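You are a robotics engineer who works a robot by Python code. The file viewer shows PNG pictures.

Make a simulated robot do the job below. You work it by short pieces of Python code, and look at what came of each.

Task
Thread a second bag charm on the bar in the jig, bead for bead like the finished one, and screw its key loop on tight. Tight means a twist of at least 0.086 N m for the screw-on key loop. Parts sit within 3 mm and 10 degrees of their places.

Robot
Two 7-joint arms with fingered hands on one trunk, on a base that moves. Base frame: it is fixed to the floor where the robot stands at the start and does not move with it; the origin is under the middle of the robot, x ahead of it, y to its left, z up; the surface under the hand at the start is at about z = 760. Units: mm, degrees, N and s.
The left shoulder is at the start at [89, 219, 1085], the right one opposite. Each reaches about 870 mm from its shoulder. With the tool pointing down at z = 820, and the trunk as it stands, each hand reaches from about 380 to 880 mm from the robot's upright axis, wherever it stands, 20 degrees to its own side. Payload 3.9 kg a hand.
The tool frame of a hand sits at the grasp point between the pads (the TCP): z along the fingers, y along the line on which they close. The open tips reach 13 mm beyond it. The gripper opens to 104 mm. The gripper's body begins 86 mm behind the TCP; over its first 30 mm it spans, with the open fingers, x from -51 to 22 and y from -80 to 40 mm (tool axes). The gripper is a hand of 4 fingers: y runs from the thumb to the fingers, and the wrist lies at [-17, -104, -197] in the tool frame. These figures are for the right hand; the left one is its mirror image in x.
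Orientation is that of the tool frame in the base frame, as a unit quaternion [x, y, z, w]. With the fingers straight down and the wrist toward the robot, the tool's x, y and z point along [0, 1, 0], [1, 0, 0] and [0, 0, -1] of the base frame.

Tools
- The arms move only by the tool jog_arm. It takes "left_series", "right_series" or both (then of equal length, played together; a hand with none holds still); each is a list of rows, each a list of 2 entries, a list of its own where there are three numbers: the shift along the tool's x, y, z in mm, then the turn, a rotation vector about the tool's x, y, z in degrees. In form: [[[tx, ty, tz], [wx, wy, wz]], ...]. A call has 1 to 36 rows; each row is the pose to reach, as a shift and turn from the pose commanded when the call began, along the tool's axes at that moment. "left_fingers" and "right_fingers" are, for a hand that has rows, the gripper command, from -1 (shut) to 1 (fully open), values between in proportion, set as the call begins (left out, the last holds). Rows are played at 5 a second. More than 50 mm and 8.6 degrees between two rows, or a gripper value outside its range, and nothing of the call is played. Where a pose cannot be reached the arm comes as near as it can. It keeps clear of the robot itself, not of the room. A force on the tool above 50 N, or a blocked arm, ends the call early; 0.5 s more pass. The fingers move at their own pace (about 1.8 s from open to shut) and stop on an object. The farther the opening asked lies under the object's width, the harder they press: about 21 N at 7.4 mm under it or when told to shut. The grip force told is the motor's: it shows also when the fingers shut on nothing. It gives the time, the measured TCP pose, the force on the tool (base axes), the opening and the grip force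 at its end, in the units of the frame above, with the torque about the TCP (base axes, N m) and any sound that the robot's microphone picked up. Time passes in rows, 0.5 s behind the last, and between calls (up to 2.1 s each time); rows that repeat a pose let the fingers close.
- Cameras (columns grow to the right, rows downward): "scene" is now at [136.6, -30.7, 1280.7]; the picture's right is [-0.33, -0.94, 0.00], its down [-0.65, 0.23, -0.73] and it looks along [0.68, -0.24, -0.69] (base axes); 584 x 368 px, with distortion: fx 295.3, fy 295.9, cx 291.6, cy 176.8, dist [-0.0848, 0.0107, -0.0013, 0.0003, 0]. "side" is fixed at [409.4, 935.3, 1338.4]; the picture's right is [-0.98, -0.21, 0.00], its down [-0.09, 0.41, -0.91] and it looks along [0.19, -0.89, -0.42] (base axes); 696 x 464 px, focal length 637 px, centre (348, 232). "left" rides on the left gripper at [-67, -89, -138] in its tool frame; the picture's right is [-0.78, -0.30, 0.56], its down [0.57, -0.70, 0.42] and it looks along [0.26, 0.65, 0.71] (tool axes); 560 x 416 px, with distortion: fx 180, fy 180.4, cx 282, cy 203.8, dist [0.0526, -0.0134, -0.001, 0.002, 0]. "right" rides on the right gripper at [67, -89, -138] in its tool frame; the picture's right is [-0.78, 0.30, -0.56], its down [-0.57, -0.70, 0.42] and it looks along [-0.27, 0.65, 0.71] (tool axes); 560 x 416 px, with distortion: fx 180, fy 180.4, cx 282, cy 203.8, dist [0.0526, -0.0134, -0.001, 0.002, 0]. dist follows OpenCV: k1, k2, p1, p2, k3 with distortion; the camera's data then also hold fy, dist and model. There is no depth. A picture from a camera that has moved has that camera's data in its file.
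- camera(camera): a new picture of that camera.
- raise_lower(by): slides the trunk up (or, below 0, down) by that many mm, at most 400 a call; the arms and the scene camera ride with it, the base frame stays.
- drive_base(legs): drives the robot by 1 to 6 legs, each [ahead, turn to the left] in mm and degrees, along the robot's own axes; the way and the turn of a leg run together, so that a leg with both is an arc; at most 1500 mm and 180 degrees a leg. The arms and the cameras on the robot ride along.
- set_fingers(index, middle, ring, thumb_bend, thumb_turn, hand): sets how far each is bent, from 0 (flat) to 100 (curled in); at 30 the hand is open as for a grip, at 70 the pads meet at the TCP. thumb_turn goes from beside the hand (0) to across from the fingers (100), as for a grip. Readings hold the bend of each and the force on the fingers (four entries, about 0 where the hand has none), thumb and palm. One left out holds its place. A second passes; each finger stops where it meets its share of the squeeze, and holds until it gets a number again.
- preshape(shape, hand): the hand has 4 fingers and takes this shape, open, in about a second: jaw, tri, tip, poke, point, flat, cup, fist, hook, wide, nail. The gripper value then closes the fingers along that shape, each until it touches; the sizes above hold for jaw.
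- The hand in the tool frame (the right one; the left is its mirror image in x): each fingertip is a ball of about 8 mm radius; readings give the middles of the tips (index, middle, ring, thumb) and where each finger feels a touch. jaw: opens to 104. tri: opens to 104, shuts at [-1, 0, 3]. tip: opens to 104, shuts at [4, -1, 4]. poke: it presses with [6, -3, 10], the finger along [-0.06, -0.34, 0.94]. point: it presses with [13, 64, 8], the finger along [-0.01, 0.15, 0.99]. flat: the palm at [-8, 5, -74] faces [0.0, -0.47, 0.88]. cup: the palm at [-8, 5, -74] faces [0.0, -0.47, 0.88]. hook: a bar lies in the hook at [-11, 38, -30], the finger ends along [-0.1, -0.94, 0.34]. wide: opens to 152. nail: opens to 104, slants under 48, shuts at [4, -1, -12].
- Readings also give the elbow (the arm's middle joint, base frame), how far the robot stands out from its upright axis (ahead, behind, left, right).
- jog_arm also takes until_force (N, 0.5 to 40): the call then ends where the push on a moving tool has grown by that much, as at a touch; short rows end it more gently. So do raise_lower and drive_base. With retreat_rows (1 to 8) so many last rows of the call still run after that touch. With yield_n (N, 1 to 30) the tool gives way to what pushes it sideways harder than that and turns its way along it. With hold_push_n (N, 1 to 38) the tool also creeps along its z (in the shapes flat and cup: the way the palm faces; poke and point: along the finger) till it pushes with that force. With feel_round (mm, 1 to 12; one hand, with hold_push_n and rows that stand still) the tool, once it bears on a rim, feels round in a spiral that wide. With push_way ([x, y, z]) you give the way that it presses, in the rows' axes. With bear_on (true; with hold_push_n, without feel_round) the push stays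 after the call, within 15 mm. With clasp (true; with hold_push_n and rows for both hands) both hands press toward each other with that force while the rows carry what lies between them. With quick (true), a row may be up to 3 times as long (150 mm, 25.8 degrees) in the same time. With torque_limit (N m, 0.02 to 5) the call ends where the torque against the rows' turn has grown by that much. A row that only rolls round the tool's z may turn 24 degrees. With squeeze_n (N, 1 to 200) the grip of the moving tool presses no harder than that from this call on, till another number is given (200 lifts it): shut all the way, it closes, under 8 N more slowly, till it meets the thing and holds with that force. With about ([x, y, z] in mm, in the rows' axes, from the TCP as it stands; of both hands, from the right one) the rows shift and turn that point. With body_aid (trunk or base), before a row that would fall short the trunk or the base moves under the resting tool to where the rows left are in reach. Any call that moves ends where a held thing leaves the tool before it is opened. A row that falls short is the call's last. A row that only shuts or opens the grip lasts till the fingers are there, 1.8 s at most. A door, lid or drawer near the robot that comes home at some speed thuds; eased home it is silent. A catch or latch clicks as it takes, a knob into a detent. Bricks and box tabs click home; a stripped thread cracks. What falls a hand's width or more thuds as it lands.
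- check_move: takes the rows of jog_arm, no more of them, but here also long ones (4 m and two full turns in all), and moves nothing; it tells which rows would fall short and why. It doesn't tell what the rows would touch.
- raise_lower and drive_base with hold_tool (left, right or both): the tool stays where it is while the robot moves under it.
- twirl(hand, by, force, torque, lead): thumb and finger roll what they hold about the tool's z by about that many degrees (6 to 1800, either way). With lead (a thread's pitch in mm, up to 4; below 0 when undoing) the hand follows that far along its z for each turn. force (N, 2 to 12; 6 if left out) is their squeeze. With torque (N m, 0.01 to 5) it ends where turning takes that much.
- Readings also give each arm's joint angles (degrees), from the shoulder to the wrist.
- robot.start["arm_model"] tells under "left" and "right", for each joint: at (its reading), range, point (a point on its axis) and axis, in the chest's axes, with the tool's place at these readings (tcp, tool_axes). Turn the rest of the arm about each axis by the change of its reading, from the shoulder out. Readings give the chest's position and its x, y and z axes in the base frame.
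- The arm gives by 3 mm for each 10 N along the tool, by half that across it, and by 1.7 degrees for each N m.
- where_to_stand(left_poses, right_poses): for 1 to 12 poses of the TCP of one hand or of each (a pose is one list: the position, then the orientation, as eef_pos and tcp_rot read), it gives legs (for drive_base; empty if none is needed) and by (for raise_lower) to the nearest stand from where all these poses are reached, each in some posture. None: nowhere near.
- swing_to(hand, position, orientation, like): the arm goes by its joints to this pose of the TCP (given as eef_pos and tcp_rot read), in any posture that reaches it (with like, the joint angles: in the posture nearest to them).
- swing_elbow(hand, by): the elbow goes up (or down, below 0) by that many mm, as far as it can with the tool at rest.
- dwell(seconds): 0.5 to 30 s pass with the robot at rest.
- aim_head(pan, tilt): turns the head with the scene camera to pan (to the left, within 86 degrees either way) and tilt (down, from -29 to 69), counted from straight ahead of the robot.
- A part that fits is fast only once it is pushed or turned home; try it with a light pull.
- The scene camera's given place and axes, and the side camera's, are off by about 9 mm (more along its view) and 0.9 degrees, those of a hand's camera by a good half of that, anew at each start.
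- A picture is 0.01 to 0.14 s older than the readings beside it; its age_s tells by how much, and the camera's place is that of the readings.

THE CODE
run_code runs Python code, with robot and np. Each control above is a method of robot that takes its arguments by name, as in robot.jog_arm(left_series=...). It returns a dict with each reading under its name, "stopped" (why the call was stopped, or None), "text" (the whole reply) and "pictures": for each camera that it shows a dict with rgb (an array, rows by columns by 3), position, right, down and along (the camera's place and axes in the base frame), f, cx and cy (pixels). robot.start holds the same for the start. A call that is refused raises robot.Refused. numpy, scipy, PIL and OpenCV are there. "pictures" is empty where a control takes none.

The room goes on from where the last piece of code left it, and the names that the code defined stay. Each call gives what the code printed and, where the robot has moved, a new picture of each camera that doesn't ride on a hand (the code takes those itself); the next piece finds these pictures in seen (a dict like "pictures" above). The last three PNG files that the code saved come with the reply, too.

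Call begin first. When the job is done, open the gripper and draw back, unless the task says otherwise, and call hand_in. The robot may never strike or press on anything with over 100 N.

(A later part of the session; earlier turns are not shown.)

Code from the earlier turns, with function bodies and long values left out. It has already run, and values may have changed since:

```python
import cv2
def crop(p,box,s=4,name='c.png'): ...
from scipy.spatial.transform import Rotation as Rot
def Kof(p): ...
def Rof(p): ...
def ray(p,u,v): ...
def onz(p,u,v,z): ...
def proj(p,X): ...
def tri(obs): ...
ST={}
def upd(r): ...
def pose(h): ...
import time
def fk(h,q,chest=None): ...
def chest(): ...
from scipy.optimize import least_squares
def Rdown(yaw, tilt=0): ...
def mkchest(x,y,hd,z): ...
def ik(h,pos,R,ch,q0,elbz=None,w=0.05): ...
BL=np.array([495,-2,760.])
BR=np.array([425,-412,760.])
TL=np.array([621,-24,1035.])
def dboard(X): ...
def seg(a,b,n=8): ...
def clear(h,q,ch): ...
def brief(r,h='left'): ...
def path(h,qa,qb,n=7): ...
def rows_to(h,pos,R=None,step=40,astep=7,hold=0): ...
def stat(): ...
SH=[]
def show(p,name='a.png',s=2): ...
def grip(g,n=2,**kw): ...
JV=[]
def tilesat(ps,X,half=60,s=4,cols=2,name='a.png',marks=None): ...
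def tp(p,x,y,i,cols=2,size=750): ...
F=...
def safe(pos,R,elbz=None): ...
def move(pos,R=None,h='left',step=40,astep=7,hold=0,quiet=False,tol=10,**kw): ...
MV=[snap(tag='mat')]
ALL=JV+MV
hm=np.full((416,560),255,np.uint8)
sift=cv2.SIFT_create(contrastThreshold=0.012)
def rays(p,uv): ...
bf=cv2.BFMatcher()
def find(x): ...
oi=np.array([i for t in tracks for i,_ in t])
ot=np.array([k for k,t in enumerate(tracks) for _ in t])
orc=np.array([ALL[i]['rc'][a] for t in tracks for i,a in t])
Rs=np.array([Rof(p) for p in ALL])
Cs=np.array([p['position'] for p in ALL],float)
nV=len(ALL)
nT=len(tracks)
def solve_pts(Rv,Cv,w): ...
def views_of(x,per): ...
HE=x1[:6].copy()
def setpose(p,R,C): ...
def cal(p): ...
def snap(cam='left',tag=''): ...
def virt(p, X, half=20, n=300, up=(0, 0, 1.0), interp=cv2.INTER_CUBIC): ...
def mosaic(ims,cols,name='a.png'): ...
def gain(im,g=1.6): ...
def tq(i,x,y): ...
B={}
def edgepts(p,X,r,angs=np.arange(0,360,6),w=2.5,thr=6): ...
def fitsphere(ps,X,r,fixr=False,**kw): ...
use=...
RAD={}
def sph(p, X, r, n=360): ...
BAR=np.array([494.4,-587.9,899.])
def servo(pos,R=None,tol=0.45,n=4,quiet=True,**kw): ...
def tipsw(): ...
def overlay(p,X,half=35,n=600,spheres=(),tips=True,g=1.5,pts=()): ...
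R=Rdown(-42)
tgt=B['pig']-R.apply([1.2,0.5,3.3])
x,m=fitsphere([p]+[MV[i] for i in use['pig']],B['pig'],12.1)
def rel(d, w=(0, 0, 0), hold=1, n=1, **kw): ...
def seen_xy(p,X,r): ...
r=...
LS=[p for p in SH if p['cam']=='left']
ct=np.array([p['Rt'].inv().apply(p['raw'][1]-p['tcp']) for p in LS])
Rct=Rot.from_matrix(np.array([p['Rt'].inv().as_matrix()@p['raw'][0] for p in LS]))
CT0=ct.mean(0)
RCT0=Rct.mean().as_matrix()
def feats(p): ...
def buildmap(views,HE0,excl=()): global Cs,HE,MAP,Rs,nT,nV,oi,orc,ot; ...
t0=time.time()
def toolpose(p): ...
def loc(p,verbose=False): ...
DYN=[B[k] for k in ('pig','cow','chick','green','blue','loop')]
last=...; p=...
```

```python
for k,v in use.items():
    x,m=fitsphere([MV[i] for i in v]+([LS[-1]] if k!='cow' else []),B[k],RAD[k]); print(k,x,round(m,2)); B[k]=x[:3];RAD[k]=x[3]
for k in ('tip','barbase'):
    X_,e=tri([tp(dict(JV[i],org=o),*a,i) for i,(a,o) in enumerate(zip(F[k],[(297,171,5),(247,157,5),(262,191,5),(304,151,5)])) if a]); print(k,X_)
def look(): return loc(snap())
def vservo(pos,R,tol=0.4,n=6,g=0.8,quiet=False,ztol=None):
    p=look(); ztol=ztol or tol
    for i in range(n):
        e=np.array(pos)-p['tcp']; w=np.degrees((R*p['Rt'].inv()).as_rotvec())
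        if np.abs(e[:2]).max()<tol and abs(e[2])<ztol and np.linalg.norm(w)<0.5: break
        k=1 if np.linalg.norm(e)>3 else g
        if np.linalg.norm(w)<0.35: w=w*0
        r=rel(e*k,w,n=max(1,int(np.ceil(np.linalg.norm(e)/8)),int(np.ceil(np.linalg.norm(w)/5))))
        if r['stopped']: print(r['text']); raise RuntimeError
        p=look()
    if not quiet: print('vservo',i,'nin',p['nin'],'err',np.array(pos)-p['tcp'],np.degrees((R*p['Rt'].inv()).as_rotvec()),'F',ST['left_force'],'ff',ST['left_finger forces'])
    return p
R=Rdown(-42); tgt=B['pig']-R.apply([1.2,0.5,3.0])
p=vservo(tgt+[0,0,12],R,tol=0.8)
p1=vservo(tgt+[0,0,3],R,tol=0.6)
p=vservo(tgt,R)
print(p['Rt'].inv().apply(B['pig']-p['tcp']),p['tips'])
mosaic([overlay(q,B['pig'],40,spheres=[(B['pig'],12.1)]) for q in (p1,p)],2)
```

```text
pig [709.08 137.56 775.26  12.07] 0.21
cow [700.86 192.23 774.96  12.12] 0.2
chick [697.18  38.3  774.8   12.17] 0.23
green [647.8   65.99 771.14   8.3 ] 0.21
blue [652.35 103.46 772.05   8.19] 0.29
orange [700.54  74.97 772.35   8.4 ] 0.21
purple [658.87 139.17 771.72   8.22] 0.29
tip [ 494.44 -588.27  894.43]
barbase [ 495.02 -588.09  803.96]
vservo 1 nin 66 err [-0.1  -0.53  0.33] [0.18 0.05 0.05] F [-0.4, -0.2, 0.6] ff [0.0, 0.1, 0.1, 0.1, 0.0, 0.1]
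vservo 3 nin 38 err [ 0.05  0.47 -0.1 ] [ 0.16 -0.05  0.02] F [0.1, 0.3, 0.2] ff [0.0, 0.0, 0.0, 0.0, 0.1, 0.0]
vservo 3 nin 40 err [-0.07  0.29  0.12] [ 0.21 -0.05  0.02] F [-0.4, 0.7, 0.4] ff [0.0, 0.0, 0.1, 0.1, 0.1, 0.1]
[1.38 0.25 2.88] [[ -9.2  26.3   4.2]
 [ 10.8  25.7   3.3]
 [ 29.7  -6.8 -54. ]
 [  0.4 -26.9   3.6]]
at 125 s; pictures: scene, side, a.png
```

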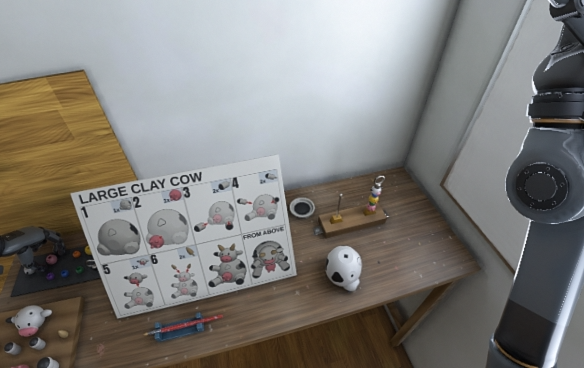

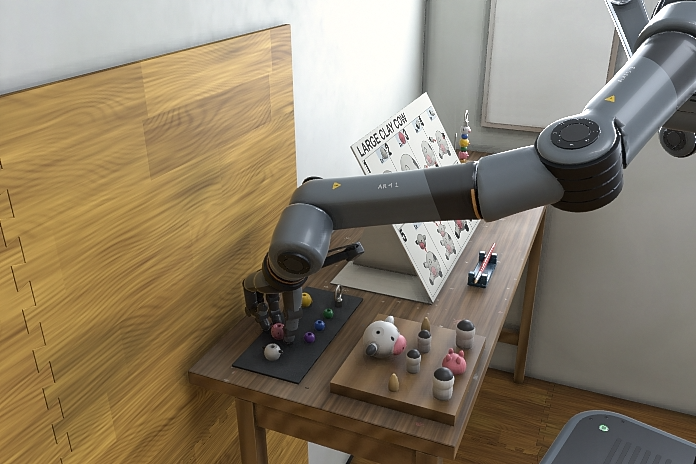

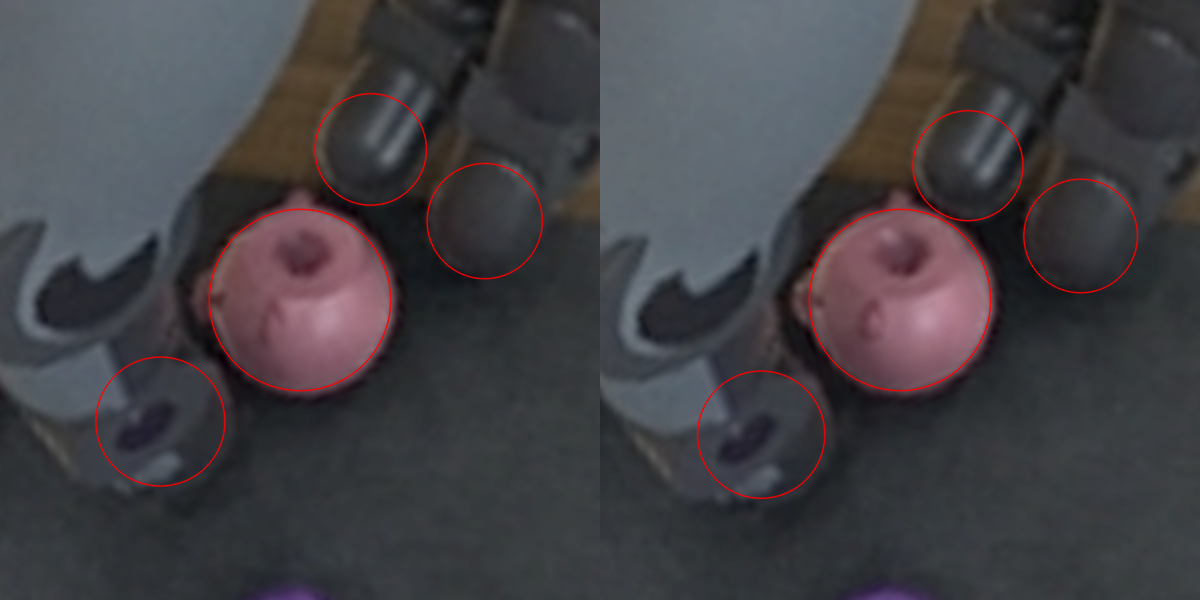

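```python
r=grip(-1,6,squeeze_n=5); print(r['text'])
p2=look(); X=seen_xy(p2,B['pig'],12.1); print(X,p2['Rt'].inv().apply(X-p2['tcp']),[np.linalg.norm(p2['tcp']+p2['Rt'].apply(t)-X) for t in p2['tips']])
mosaic([overlay(q,B['pig'],30,spheres=[(B['pig'],12.1)]) for q in (p,p2)],2)
```

```text
clock: 127.2
left_eef_pos: [708.6, 135.8, 778.6]
left_tcp_rot: [0.914, 0.406, -0.003, 0.001]
left_force: [-0.6, -0.7, 0.4]
left_mean force: [0.02, -0.07, 0.1]
left_wrist_torque: [0.01, -0.01, -0.01]
left_opening: 16.5
left_gripper_force: 5.2
left_shape: tri
left_bend: [66.0, 65.0, 100.0, 62.0, 100.0]
left_finger forces: [2.4, 2.5, 0.0, 0.1, 4.7, 0.0]
left_fingertips: [[-8.2, 13.8, 4.5], [10.9, 14.3, 4.3], [30.0, -5.2, -62.6], [0.0, -19.2, 1.9]]
left_touch: [[-4.1, 8.2, 3.4], [8.5, 9.5, 4.7], -, [1.2, -11.6, 3.1]]
left_joint angles: [5.0, 63.1, -7.7, 64.7, 93.9, -48.9, -48.1]
left_elbow: [314.0, 175.2, 1088.3]
right_eef_pos: [277.4, -605.0, 1434.0]
right_tcp_rot: [0.309, 0.204, 0.929, 0.032]
right_force: [0.0, 0.2, -0.4]
right_mean force: [0.0, -0.06, 0.2]
right_wrist_torque: [-0.01, 0.0, -0.03]
right_opening: 104.0
right_gripper_force: 0.0
right_shape: jaw
right_bend: [30.0, 30.0, 30.0, 30.0, 98.0]
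right_finger forces: [0.0, 0.0, 0.0, 0.1, 0.0, 0.1]
right_fingertips: [[11.4, 59.9, 3.1], [-11.1, 61.1, 3.7], [-35.2, 59.7, -0.1], [-0.2, -59.5, 0.4]]
right_joint angles: [7.2, 12.5, 22.0, 138.8, -130.4, 4.3, -106.6]
right_elbow: [-0.5, -528.7, 947.4]
left joints allow a turn about the tool's z of: [20.0, -20.0]
trunk travel left (down, up): [-675.0, 265.0]
robot x, y, heading: [-2.5, -206.8, -25.1]
stands out: [554.0, 235.0, 709.0, 375.0]
chest position: [1.0, -204.4, 1221.0]
chest axes: [[0.9061, -0.423, -0.0001], [0.423, 0.9061, -0.0001], [0.0001, 0.0, 1.0]]
head pan, tilt: [-0.1, 45.0]
[708.06 138.91 775.26] [ 1.37 -1.53  2.62] [np.float64(18.166188097929076), np.float64(18.55184954838193), np.float64(71.3226457672519), np.float64(17.740378171902552)]
at 127 s; pictures: scene, side, a.png
```

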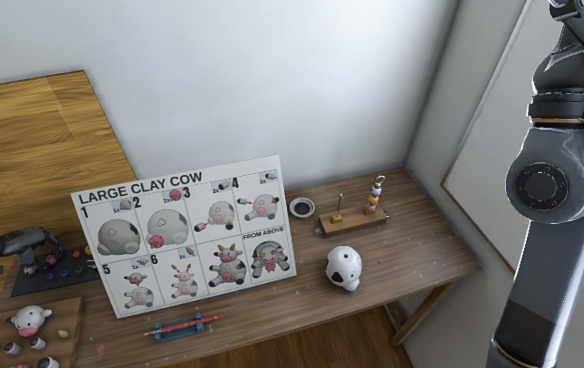

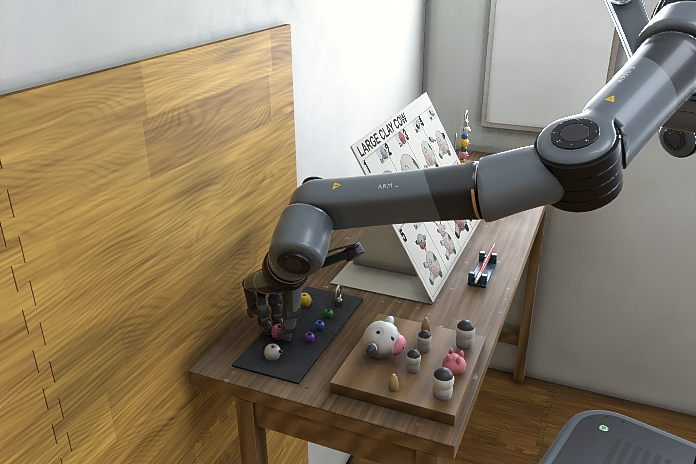

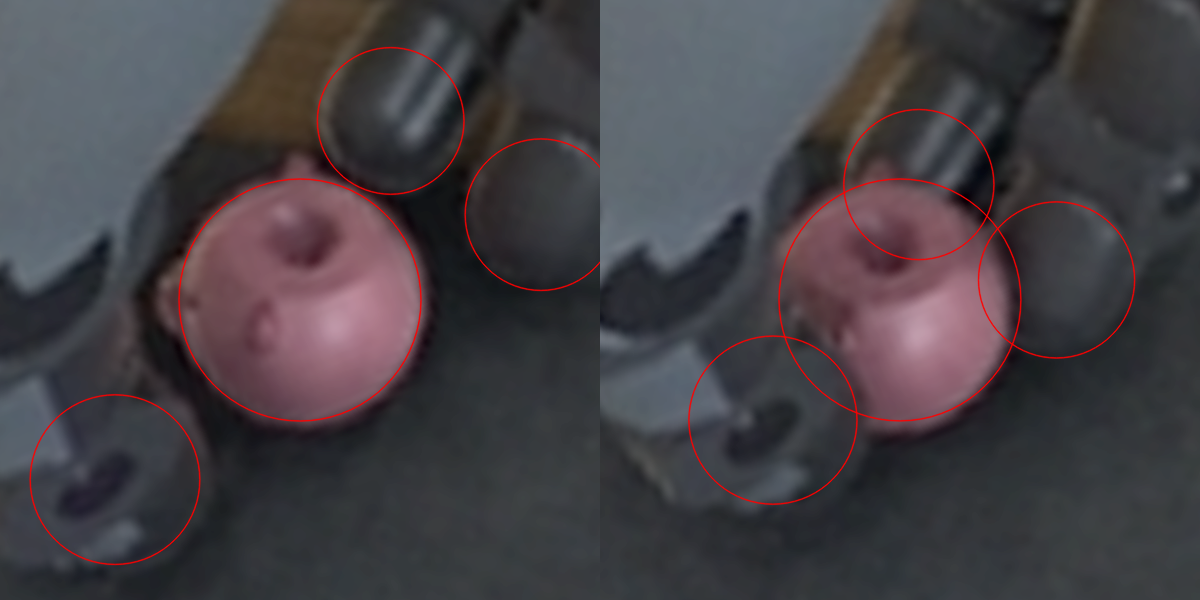

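```python
def inhand(p,r,guess):
    # bead centre in the tool frame, with its tool z taken as known
    X=p['tcp']+p['Rt'].apply(guess); 
    for i in range(2): X=seen_xy(p,X,r)
    return p['Rt'].inv().apply(X-p['tcp'])
bt=inhand(p2,12.1,[1.37,-1.53,2.62]); print(bt)
r=rel([0,0,20],n=4); brief(r)
p3=look(); print(inhand(p3,12.1,bt),p3['tips'])
r=upd(robot.swing_elbow(hand='left',by=40)); stat()
c=np.array([705,139,B['pig'][2]+25])
for yaw in (-15,12,40):
    R=Rdown(yaw); e,m,cc,q=safe(c-R.apply(bt)-[0,0,25],R); print(yaw,e,cc)
    if e>2 or m<25: break
    r=move(c-R.apply(bt),R,astep=5); stat()
p4=look(); print(inhand(p4,12.1,bt),p4['tips'],p4['nin'])
mosaic([overlay(q,q['tcp']+q['Rt'].apply(bt),30,spheres=[(q['tcp']+q['Rt'].apply(bt),12.1)],tips=False) for q in (p3,p4)],2)
```

```text
[ 1.39 -1.59  2.62]
t 128.3 stop None | pos [707.5, 137.0, 795.3] F [0.6, 0.1, -0.1] T [0.0, 0.01, 0.02] open 16.5 grip 5.1
[ 1.31 -1.78  2.62] [[ -8.2  13.8   4.5]
 [ 10.9  14.3   4.3]
 [ 30.   -5.2 -62.6]
 [  0.  -19.2   1.9]]
q [7.3, 74.0, -21.9, 67.5, 108.9, -41.7, -48.2] elb [319.4, 193.3, 1135.5] chest z 1223.1 {'upper': 317, 'fore': 185, 'wrist': 163, 'cam': 136, 'hand': 180}
-15 0.0022997045834405455 {'upper': np.float64(341.84820098137794), 'fore': np.float64(145.17080970104487), 'wrist': np.float64(145.86218701176355), 'cam': np.float64(85.696370566851), 'hand': np.float64(159.99533086456842)}
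t 130.9 stop None | pos [704.0, 137.5, 803.4] F [-0.8, 0.7, -0.2] T [-0.02, -0.03, 0.01] open 16.5 grip 4.9
q [2.8, 86.1, -38.0, 85.7, 72.4, -18.2, 22.0] elb [309.8, 215.6, 1183.2] chest z 1221.9 {'upper': 356, 'fore': 147, 'wrist': 142, 'cam': 84, 'hand': 157}
12 0.0023448683221943237 {'upper': np.float64(332.8219630259336), 'fore': np.float64(96.87920305546399), 'wrist': np.float64(106.87920305546399), 'cam': np.float64(63.23678123408922), 'hand': np.float64(137.26379378779052)}
t 132.5 stop None | pos [707.6, 139.1, 804.1] F [0.8, -0.2, -0.2] T [0.0, 0.03, 0.0] open 14.2 grip 3.6
q [-3.6, 77.2, -26.7, 88.0, 35.9, -37.2, 68.4] elb [290.8, 214.0, 1144.4] chest z 1221.5 {'upper': 352, 'fore': 98, 'wrist': 108, 'cam': 58, 'hand': 133}
40 0.0006819442770185345 {'upper': np.float64(311.81410619282934), 'fore': np.float64(51.41423443980061), 'wrist': np.float64(61.41423443980061), 'cam': np.float64(85.66520550204535), 'hand': np.float64(134.73547301273948)}
t 134.0 stop None | pos [708.1, 137.9, 802.8] F [0.3, -0.2, -0.2] T [-0.02, -0.02, -0.01] open 14.2 grip 3.8
q [1.9, 68.4, -24.9, 86.6, 27.6, -61.2, 89.9] elb [300.1, 192.3, 1101.1] chest z 1221.5 {'upper': 317, 'fore': 50, 'wrist': 60, 'cam': 76, 'hand': 128}
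[ 1.09 -2.43  2.62] [[ -8.2  13.8   4.5]
 [ 10.9  14.3   4.3]
 [ 30.1  -5.  -61.2]
 [ -0.1 -19.4   2.5]] 9
at 134 s; pictures: scene, side, a.png
```

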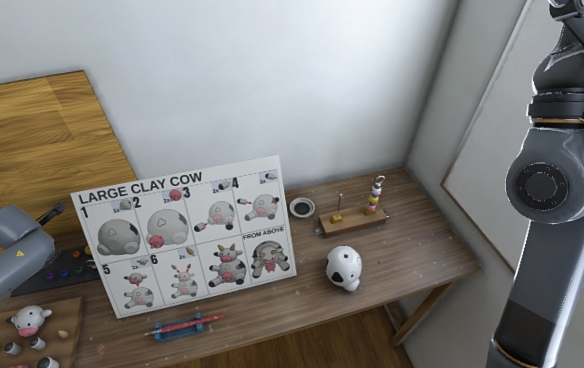

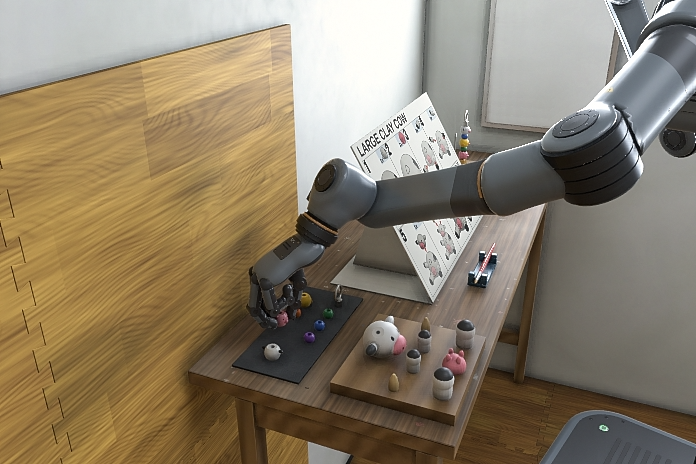

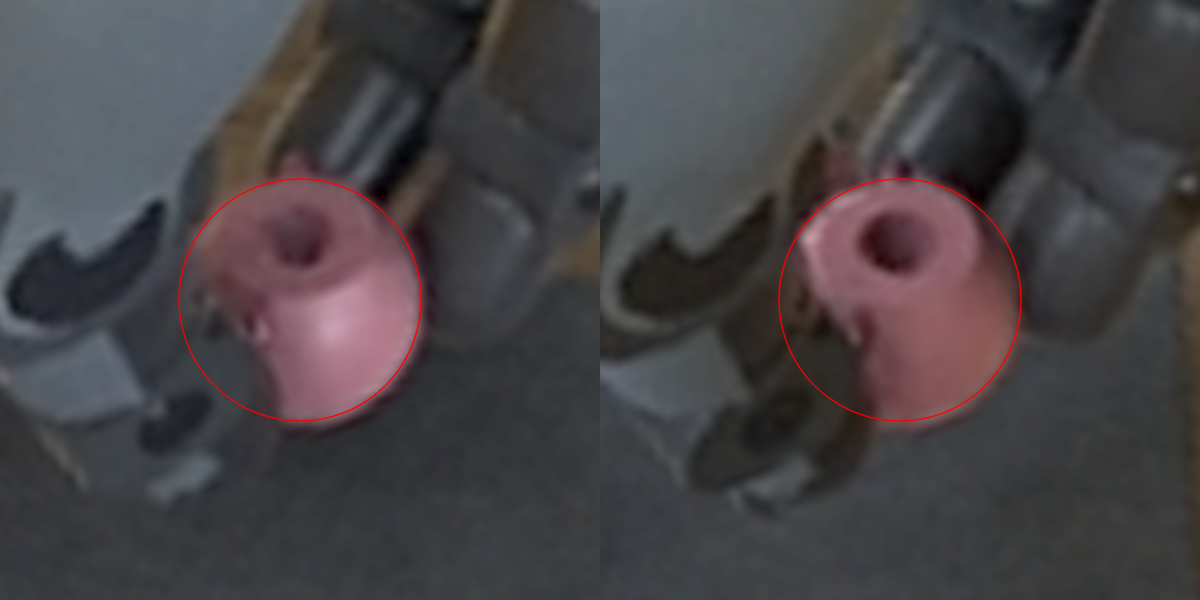

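```python
bt=inhand(p4,12.1,bt); R=Rdown(40)
c=np.array([708,139,B['pig'][2]+4])
p=vservo(c-R.apply(bt),R,tol=1.0); stat()
r=rel([0,0,-6],n=8,hold=0,until_force=1.5); brief(r); print(r['left_finger forces'])
p=look(); print(p['tcp'],p['nin'],p['tcp']+p['Rt'].apply(bt))
r=upd(robot.dwell(seconds=1)); print(r['left_mean force'])
mosaic([overlay(q,q['tcp']+q['Rt'].apply(bt),30,spheres=[(q['tcp']+q['Rt'].apply(bt),12.1)],tips=False) for q in (p4,p)],2)
```

```text
vservo 1 nin 7 err [ 0.47  0.6  -0.67] [-0.16 -0.04  0.01] F [0.4, 0.8, -0.2] ff [1.8, 2.2, 0.0, 0.0, 3.6, 0.1]
q [3.3, 65.8, -26.8, 82.9, 25.3, -59.4, 89.9] elb [304.7, 183.9, 1092.0] chest z 1221.5 {'upper': 307, 'fore': 51, 'wrist': 61, 'cam': 85, 'hand': 134}
t 137.0 stop stopped in row 8 (left hand): the force on the tool changed by as much as was asked; the commanded pose now lies on the row's line, as far along as the tool got | pos [711.2, 140.0, 777.7] F [-0.3, 0.4, 1.9] T [-0.01, 0.04, -0.02] open 14.4 grip 3.9
[2.0, 2.5, 0.0, 0.0, 3.8, 0.0]
[711.08 140.43 778.39] 9 [708.51 139.72 775.76]
[-0.02, 0.05, 0.62]
at 138 s; pictures: scene, side, a.png
```

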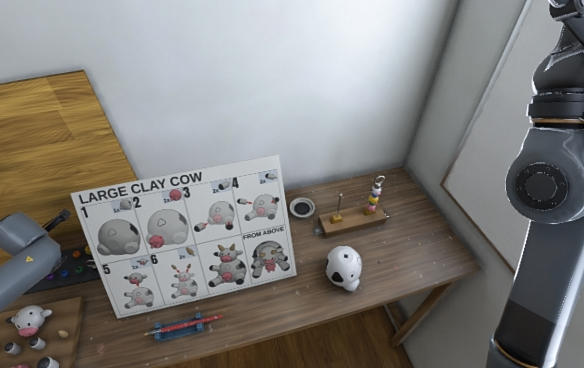

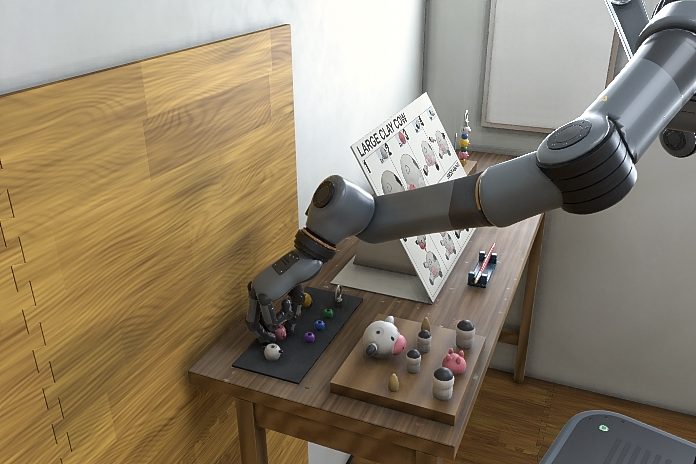

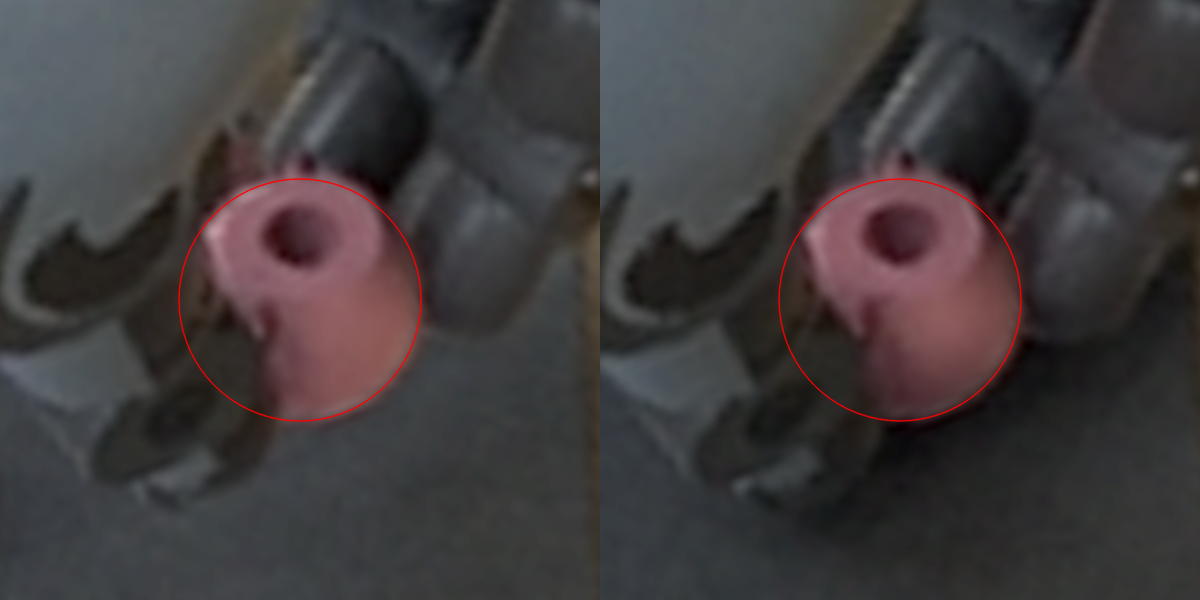

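```python
r=grip(-0.3,4); brief(r)
pa=look()
r=rel([0,0,45],n=5); pb=look()
Xp=np.array([708.5,139.7,775.3]); DYN[0]=Xp
r=move([700,150,825],Rdown(0),astep=6,hold=1); stat(); pc=look()
R=Rdown(-42)
r=move(Xp-R.apply([1.2,0,3])+[0,0,40],R,astep=6,hold=1); stat(); pd=look()
x,m=fitsphere([pa,pb,pc,pd],Xp,12.1,fixr=True); print(x,m,seen_xy(pd,Xp,12.1),[q['nin'] for q in (pa,pb,pc,pd)])
B['pig']=seen_xy(pd,Xp,12.1)
mosaic([overlay(q,B['pig'],25,400,spheres=[(B['pig'],12.1)],tips=False) for q in (pa,pb,pc,pd)],4)
mosaic([gain(sph(q,B['pig'],12.1,720)) for q in (pa,pb,pc,pd)]+[gain(sph(JV[i],np.array([473.8,-685.8,815.]),12.1,720),1.3) for i in (5,6,9,11)],2,'b.png')
```

```text
t 140.0 stop None | pos [711.3, 140.0, 777.3] F [0.0, 0.4, 0.6] T [-0.03, -0.03, -0.01] open 35.5 grip 0.0
t 143.5 stop None | pos [702.1, 148.1, 825.4] F [-0.7, -1.0, 1.0] T [0.02, 0.0, -0.01] open 35.5 grip 0.2
q [-8.9, 83.9, -23.6, 90.4, 48.9, -27.6, 51.9] elb [281.9, 224.0, 1177.6] chest z 1219.9 {'upper': 372, 'fore': 134, 'wrist': 136, 'cam': 73, 'hand': 149}
t 145.7 stop None | pos [705.9, 138.8, 818.9] F [-0.5, 0.8, -0.3] T [0.0, 0.02, -0.04] open 35.5 grip 0.2
q [5.2, 77.8, -20.5, 71.4, 110.1, -41.9, -45.6] elb [316.9, 202.6, 1152.5] chest z 1219.9 {'upper': 329, 'fore': 187, 'wrist': 159, 'cam': 136, 'hand': 173}
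[708.91 141.05 775.26  12.1 ] 0.1932494982476216 [708.85 140.95 775.3 ] [7, 13, 35, 97]
at 146 s; pictures: scene, side, a.png, b.png
```

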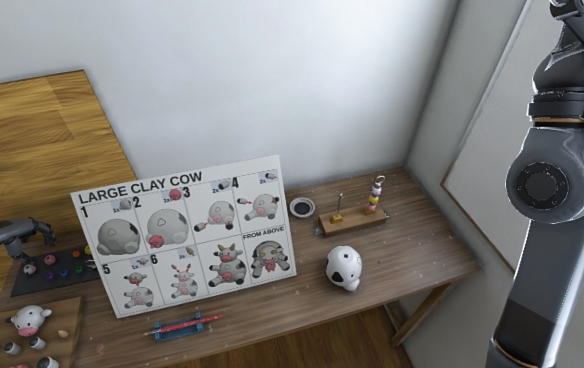

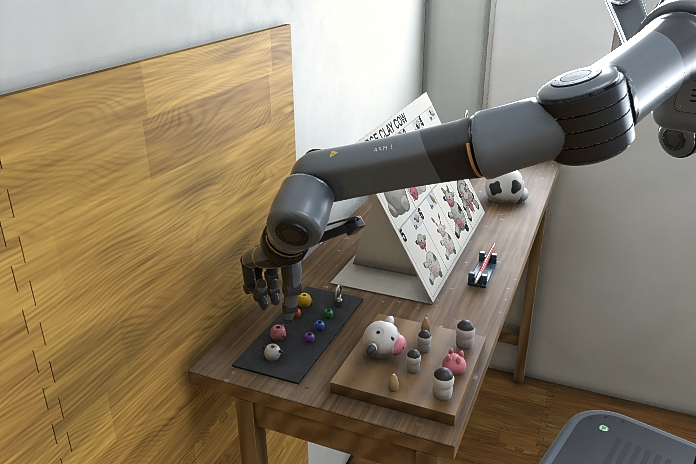

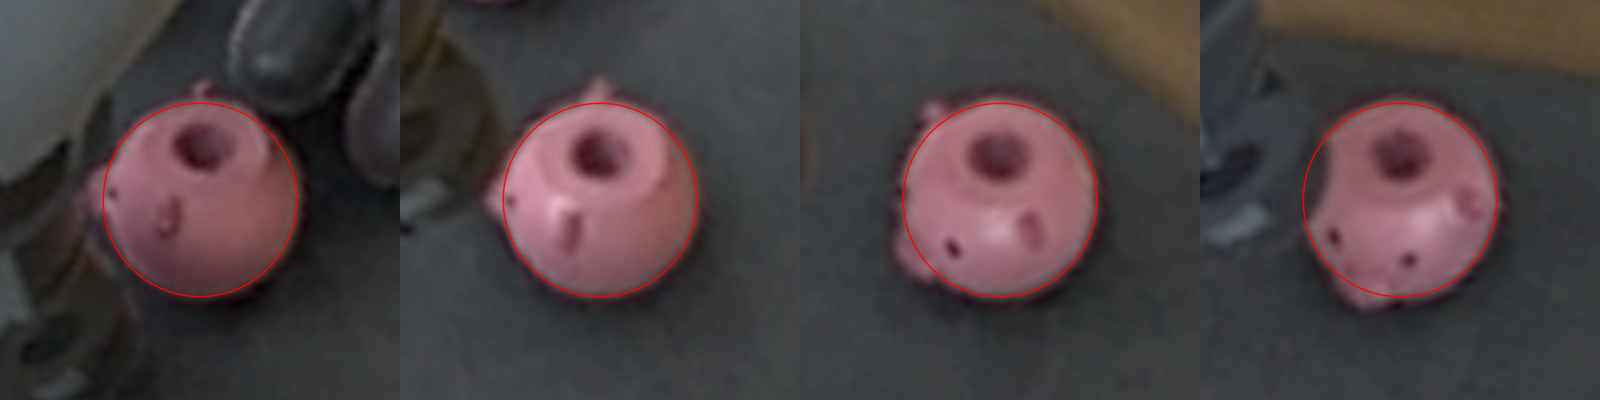

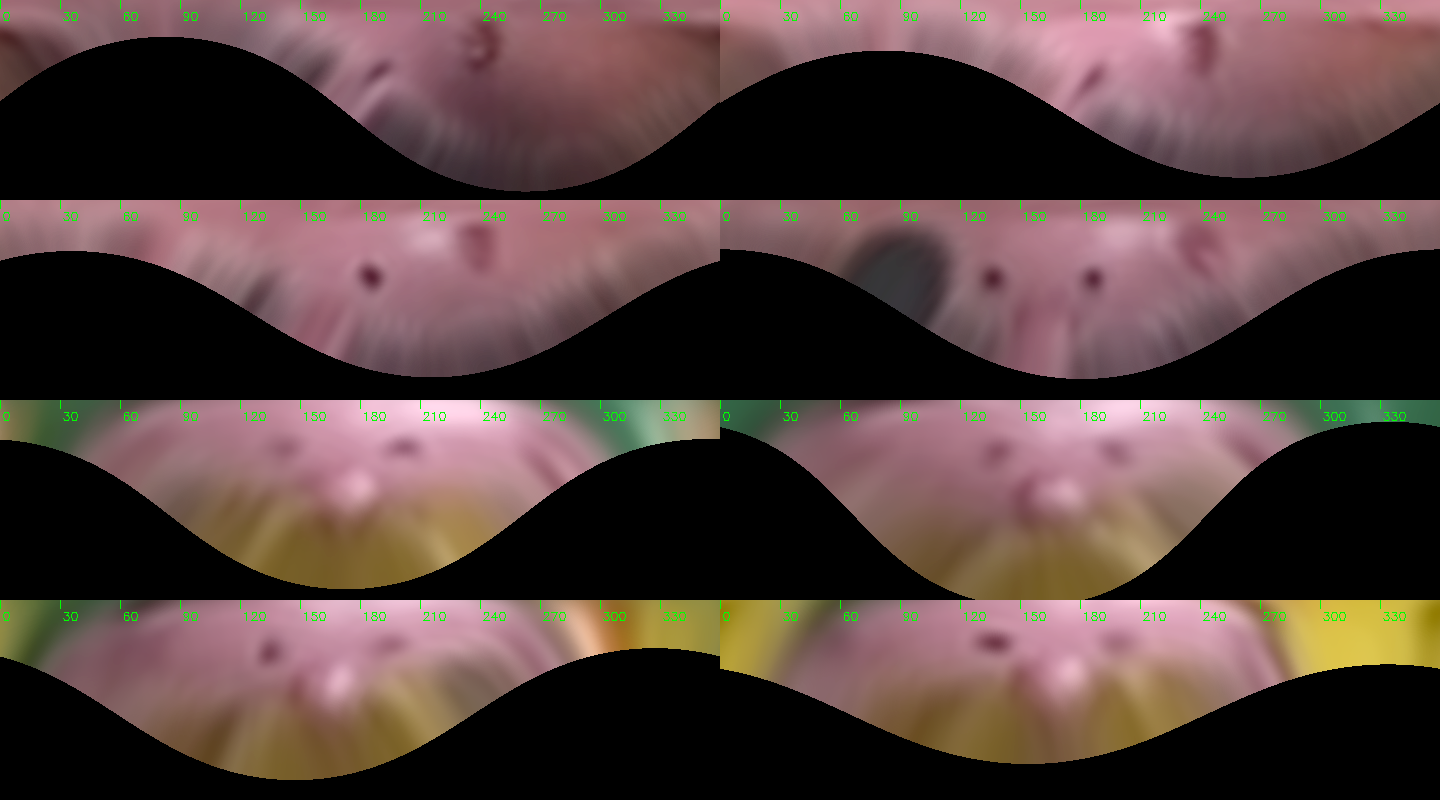

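```python
Xm=np.unique(MAP['X'],axis=0)
n0=np.cross(BR-BL,TL-BL); n0/=np.linalg.norm(n0); c0=BL.copy()
for thr in (40,15,5,2):
    sel=Xm[(abs((Xm-c0)@n0)<thr)&(Xm[:,2]>790)&(Xm[:,1]>-430)&(Xm[:,1]<0)]
    c0=sel.mean(0); n0=np.linalg.svd(sel-c0)[2][2]
print(len(sel),c0,n0)
def onplane(p,u,v):
    o,r_=ray(p,u,v); return o+r_*((c0-o)@n0)/(r_@n0)
p=JV[12]
cs=[onplane(p,u/2-.25,v/2-.25) for u,v in [(612,756),(896,487),(381,628),(714,268)]]; print(np.array(cs))
BL,BR,TL,TR=cs
BP=np.array([(BL*(1-a)+BR*a)*(1-b)+(TL*(1-a)+TR*a)*b for a in np.linspace(0,1,40) for b in np.linspace(0,1,40)])
print('clay top',tri([(JV[12],1043/2,378/2),(loc(SH[0]),807/2,737/2)]))
for k,z,rr in (('pig',818,12.1),('chick',850,12.1),('cow',884,12.1)):
    print(k,fitsphere([JV[i] for i in (4,5,6,7,9,11,12)],np.array([473.5,-685.7,z]),rr,fixr=True,angs=np.r_[-40:41:5,140:221:5]))
for yaw in (-55,-47,-40):
  for ez in (1150,1230,1300):
    q,e=ik('left',np.array([494,-588,835.]),Rdown(yaw),chest(),np.array([80,20,-100,70,45,-40,70.]),elbz=ez)
    print(yaw,round(e,1),q.round(),fk('left',q,chest())[2][3].round(),{k:int(v) for k,v in clear('left',q,chest()).items()})
```

```text
120 [ 491.99 -314.35  873.84] [-0.85  0.15  0.5 ]
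[[ 484.67  -14.54  768.83]
 [ 408.97 -423.32  765.16]
 [ 630.33  -41.05 1026.67]
 [ 555.91 -452.12 1025.91]]
clay top (array([ 368.9 , -530.48,  838.41]), [array([0.4, 0.1]), array([-0.3, -0.3])])
pig (array([ 477.21, -686.3 ,  815.9 ,   12.1 ]), np.float64(0.3430349119473881))
chick (array([ 477.17, -686.41,  849.65,   12.1 ]), np.float64(0.33999971897324954))
cow (array([ 477.05, -686.35,  882.74,   12.1 ]), np.float64(0.21241756387424537))
-55 0.0 [ 74.  18. -95.  75.  42. -43.  69.] [ 428. -163. 1150.] {'upper': 151, 'fore': 48, 'wrist': 57, 'cam': 135, 'hand': 61}
-55 0.0 [  93.   14. -120.   76.   49.  -28.   91.] [ 420. -204. 1230.] {'upper': 205, 'fore': 51, 'wrist': 57, 'cam': 135, 'hand': 61}
-55 0.1 [ 109.    2. -147.   73.   33.   -8.  135.] [ 371. -259. 1281.] {'upper': 268, 'fore': 51, 'wrist': 57, 'cam': 135, 'hand': 61}
-47 0.0 [ 75.  17. -96.  75.  40. -48.  78.] [ 424. -170. 1150.] {'upper': 153, 'fore': 59, 'wrist': 67, 'cam': 148, 'hand': 64}
-47 0.0 [  94.   13. -120.   76.   50.  -34.   98.] [ 416. -210. 1230.] {'upper': 207, 'fore': 64, 'wrist': 67, 'cam': 148, 'hand': 64}
-47 0.0 [ 111.   -1. -147.   75.   48.  -14.  131.] [ 358. -270. 1285.] {'upper': 279, 'fore': 65, 'wrist': 67, 'cam': 148, 'hand': 64}
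-40 0.0 [ 75.  15. -97.  74.  39. -53.  85.] [ 420. -178. 1150.] {'upper': 155, 'fore': 69, 'wrist': 75, 'cam': 159, 'hand': 67}
-40 0.0 [  94.   11. -120.   76.   52.  -39.  103.] [ 411. -218. 1230.] {'upper': 209, 'fore': 74, 'wrist': 75, 'cam': 159, 'hand': 67}
-40 0.0 [ 113.   -4. -147.   76.   59.  -18.  129.] [ 345. -279. 1287.] {'upper': 288, 'fore': 77, 'wrist': 75, 'cam': 159, 'hand': 67}
at 146 s; pictures: none, as the robot has not moved
```

```python
R=Rdown(-58); tgt=B['pig']-R.apply([1.3,-1.2,3.0])
p=vservo(tgt+[0,0,25],R,tol=1.0); stat()
B['pig']=seen_xy(p,B['pig'],12.1); print(B['pig']); tgt=B['pig']-R.apply([1.3,-1.2,3.0])
p=vservo(tgt+[0,0,4],R,tol=0.8)
p=vservo(tgt,R); X=seen_xy(p,B['pig'],12.1); print(X,p['Rt'].inv().apply(X-p['tcp']))
r=grip(-1,8,squeeze_n=6); brief(r); print(r['left_fingertips'],r['left_finger forces'],r['left_touch'],r['left_mean force'])
p2=look(); X=seen_xy(p2,X,12.1); bt=p2['Rt'].inv().apply(X-p2['tcp']); print(bt)
r=rel([0,0,30],n=5); brief(r); p3=look(); print(inhand(p3,12.1,bt))
mosaic([overlay(p,B['pig'],25,tips=False,spheres=[(B['pig'],12.1)])]+[overlay(q,q['tcp']+q['Rt'].apply(bt),25,spheres=[(q['tcp']+q['Rt'].apply(bt),12.1)],tips=False) for q in (p2,p3)],3)
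```

```text
vservo 1 nin 58 err [ 0.76  0.32 -0.39] [ 0.11 -0.09 -0.13] F [-0.3, 0.0, -0.1] ff [0.0, 0.0, 0.1, 0.1, 0.0, 0.1]
q [14.9, 69.3, -18.6, 55.3, 111.2, -58.8, -69.5] elb [344.3, 172.6, 1124.7] chest z 1219.9 {'upper': 296, 'fore': 209, 'wrist': 183, 'cam': 183, 'hand': 168}
[708.96 141.17 775.3 ]
vservo 2 nin 42 err [-0.08 -0.37  0.2 ] [ 0.02 -0.16 -0.2 ] F [0.3, 0.3, 0.1] ff [0.0, 0.1, 0.0, 0.1, 0.1, 0.1]
vservo 2 nin 38 err [ 0.06 -0.07  0.39] [ 0.1  -0.22 -0.21] F [-0.5, 0.0, 0.4] ff [0.0, 0.0, 0.0, 0.1, 0.0, 0.0]
[708.95 141.27 775.3 ] [ 1.37 -1.2   2.61]
t 152.3 stop None | pos [708.1, 139.6, 776.9] F [-0.5, -0.1, 0.0] T [0.04, -0.03, 0.01] open 16.7 grip 6.3
[[-8.3, 12.6, 3.5], [10.2, 14.8, 2.7], [30.5, -6.4, -63.9], [0.9, -17.4, 2.1]] [3.1, 2.2, 0.0, 0.0, 5.3, 0.1] [[-4.5, 8.7, 3.6], [9.6, 9.2, 2.0], None, [0.7, -12.6, 4.1]] [0.2, 0.13, -0.12]
[ 2.08 -0.56  2.53]
t 153.8 stop None | pos [708.8, 140.6, 809.2] F [-0.4, -1.0, 0.5] T [0.01, 0.0, 0.02] open 16.7 grip 6.2
[ 2.12 -0.46  2.53]
at 154 s; pictures: scene, side, a.png
```

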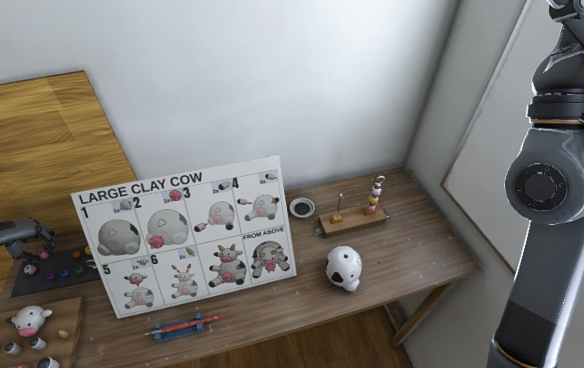

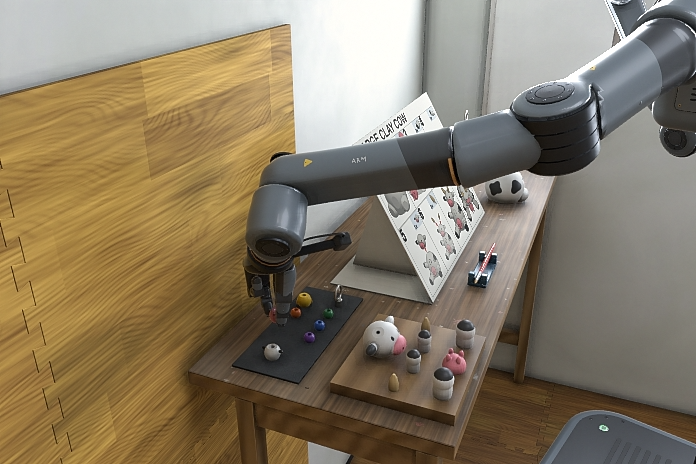

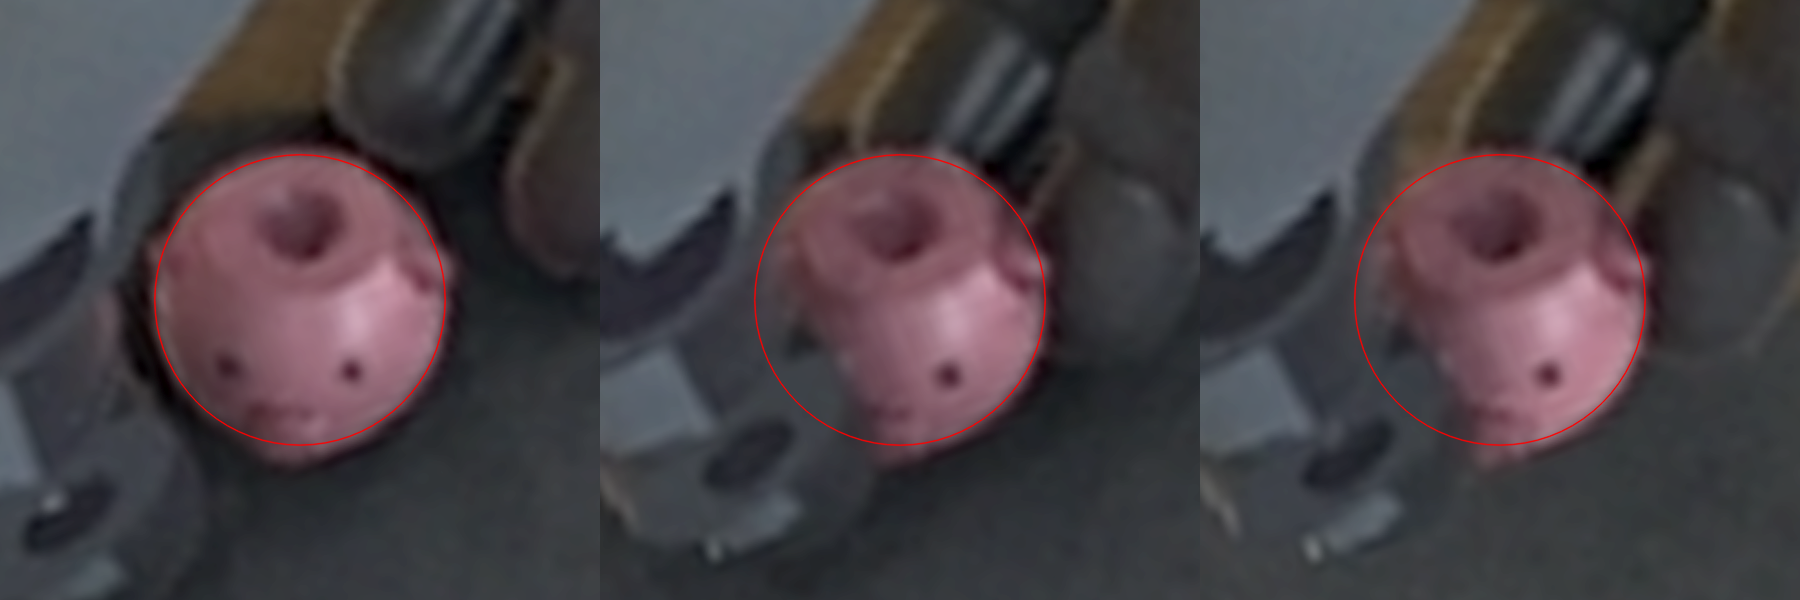

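```python
def to_jig(yaw):
    for pos,y in [((670,150,930),None),((650,150,1095),-28),((640,-50,1100),-28),((590,-250,1100),-28),((520,-480,1095),-30),((494,-588,1070),yaw),((494,-588,975),yaw)]:
        r=move(pos,Rdown(y) if y is not None else None,step=30,astep=5,quiet=True)
        c=clear('left',np.array(ST['left_joint angles']),chest()); print(r['left_eef_pos'],r['left_opening'],r['left_gripper_force'],r['left_elbow'],int(min(c.values())))
        if min(c.values())<30 or r['left_gripper_force']<1.5: raise RuntimeError('check')
to_jig(-49); stat()
p=look(); print(p['nin'],inhand(p,12.1,bt),ST['left_fingertips'])
mosaic([overlay(p,p['tcp']+p['Rt'].apply(bt),25,spheres=[(p['tcp']+p['Rt'].apply(bt),12.1)],tips=False,g=1.25),overlay(p,BAR,60,pts=[BAR],tips=False,g=1.25)],2)
```

```text
[670.4, 149.1, 928.0] 16.7 6.1 [295.2, 224.1, 1233.1] 139
[654.3, 149.1, 1097.9] 14.5 6.0 [243.4, 161.0, 1419.6] 173
[636.2, -49.5, 1098.3] 14.5 5.8 [253.5, 163.7, 1411.3] 99
[590.7, -248.9, 1102.7] 14.5 6.1 [329.2, 92.5, 1414.8] 99
clock: 162.8
left_eef_pos: [558.4, -351.7, 1097.5]
left_tcp_rot: [0.861, 0.509, 0.0, 0.003]
left_force: [-0.5, -0.5, 0.1]
left_wrist_torque: [0.02, 0.01, 0.0]
left_opening: 14.5
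left_gripper_force: 6.0
left_shape: tri
left_bend: [66.0, 64.0, 100.0, 63.0, 100.0]
left_finger forces: [3.0, 1.9, 0.1, 0.1, 4.8, 0.1]
left_fingertips: [[-8.3, 12.6, 3.5], [11.0, 15.1, 3.9], [29.3, -3.1, -63.9], [-0.8, -18.0, 3.4]]
left_touch: [[-4.7, 7.9, 2.4], [10.3, 9.3, 3.0], -, [0.3, -11.3, 3.2]]
left_joint angles: [-65.9, 146.7, 73.2, 118.1, 72.8, -55.3, 78.4]
left_elbow: [388.2, 46.8, 1365.5]
left hand out of reach, approached as far as the arm can: row 5 (row 5: joint 1, 2 at its end (1 is at the shoulder); short by 28.0 mm and 0.0 degrees)
right_eef_pos: [278.7, -603.1, 1433.6]
right_tcp_rot: [0.308, 0.205, 0.929, 0.031]
right_force: [0.4, 0.5, -1.0]
right_wrist_torque: [0.02, 0.0, 0.0]
right_opening: 104.0
right_gripper_force: 0.0
right_shape: jaw
right_bend: [30.0, 30.0, 30.0, 30.0, 98.0]
right_finger forces: [0.0, 0.0, 0.0, 0.1, 0.1, 0.0]
right_fingertips: [[11.4, 59.9, 3.1], [-11.1, 61.1, 3.7], [-35.2, 59.7, -0.1], [-0.2, -59.5, 0.4]]
right_joint angles: [7.2, 12.5, 22.0, 138.8, -130.2, 4.3, -106.9]
right_elbow: [1.9, -531.4, 946.7]
left joints allow a turn about the tool's z of: [50.0, 0.0]
trunk travel left (down, up): [-674.0, 266.0]
robot x, y, heading: [-2.5, -206.8, -25.1]
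stands out: [623.0, 235.0, 469.0, 375.0]
chest position: [1.6, -204.3, 1221.0]
chest axes: [[0.9062, -0.4229, -0.0002], [0.4229, 0.9062, 0.0001], [0.0001, -0.0002, 1.0]]
head pan, tilt: [-0.1, 45.0]
Traceback (most recent call last):
  File "code38", line 7, in <module>
    to_jig(-49); stat()
    ~~~~~~^^^^^
  File "code38", line 4, in to_jig
    r=move(pos,Rdown(y) if y is not None else None,step=30,astep=5,quiet=True)
  File "code20", line 7, in move
    print(r['text']); raise RuntimeError('short %.1f'%err)
                      ^^^^^^^^^^^^^^^^^^^^^^^^^^^^^^^^^^^^
RuntimeError: short 133.9
at 163 s; pictures: scene, side
```

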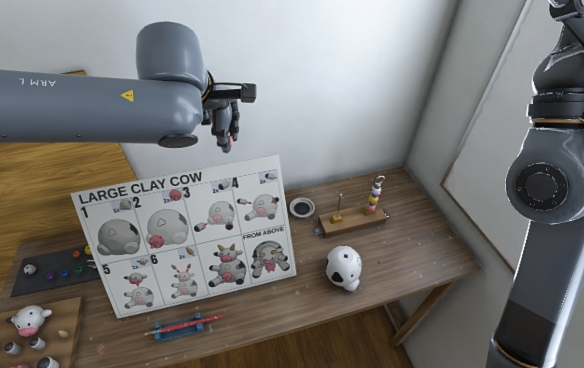

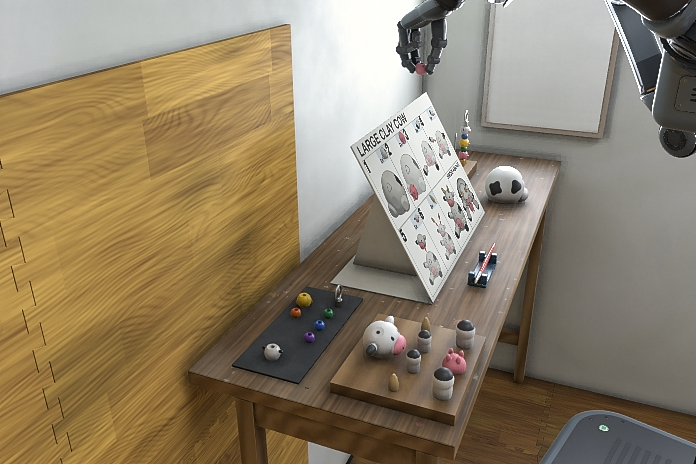

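```python
for pos in [(590,-250,1100),(640,-50,1100),(650,150,1100)]:
    r=move(pos,Rdown(-28),step=30); stat()
r=upd(robot.swing_elbow(hand='left',by=-320)); brief(r); stat()
```

```text
t 164.2 stop None | pos [586.7, -251.7, 1098.1] F [0.7, 0.7, -0.1] T [0.01, 0.01, 0.01] open 13.5 grip 6.0
q [-49.7, 132.1, 52.6, 125.0, 77.0, -46.9, 68.3] elb [346.4, 118.6, 1377.1] chest z 1221.2 {'upper': 410, 'fore': 229, 'wrist': 138, 'cam': 206, 'hand': 91}
t 166.1 stop None | pos [639.8, -47.3, 1099.4] F [0.9, 0.1, -0.2] T [0.0, -0.01, -0.03] open 15.3 grip 5.8
q [-44.4, 101.0, 46.7, 120.5, 85.2, -53.0, 29.5] elb [273.7, 228.3, 1295.8] chest z 1220.6 {'upper': 435, 'fore': 229, 'wrist': 138, 'cam': 200, 'hand': 103}
t 168.1 stop None | pos [651.1, 151.3, 1100.4] F [-0.2, -0.4, 0.3] T [-0.01, -0.01, -0.03] open 16.7 grip 5.5
q [-45.9, 84.9, 54.1, 101.7, 98.1, -63.4, -7.7] elb [220.7, 252.8, 1238.5] chest z 1221.5 {'upper': 446, 'fore': 323, 'wrist': 231, 'cam': 259, 'hand': 176}
t 170.2 stop None | pos [651.3, 151.3, 1100.1] F [1.0, 0.4, -0.6] T [0.01, 0.02, 0.0] open 16.5 grip 5.6
q [13.6, 47.0, 45.2, 102.7, 53.2, -108.5, -18.4] elb [326.2, 133.8, 1050.4] chest z 1220.4 {'upper': 256, 'fore': 250, 'wrist': 230, 'cam': 258, 'hand': 174}
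at 170 s; pictures: scene, side
```

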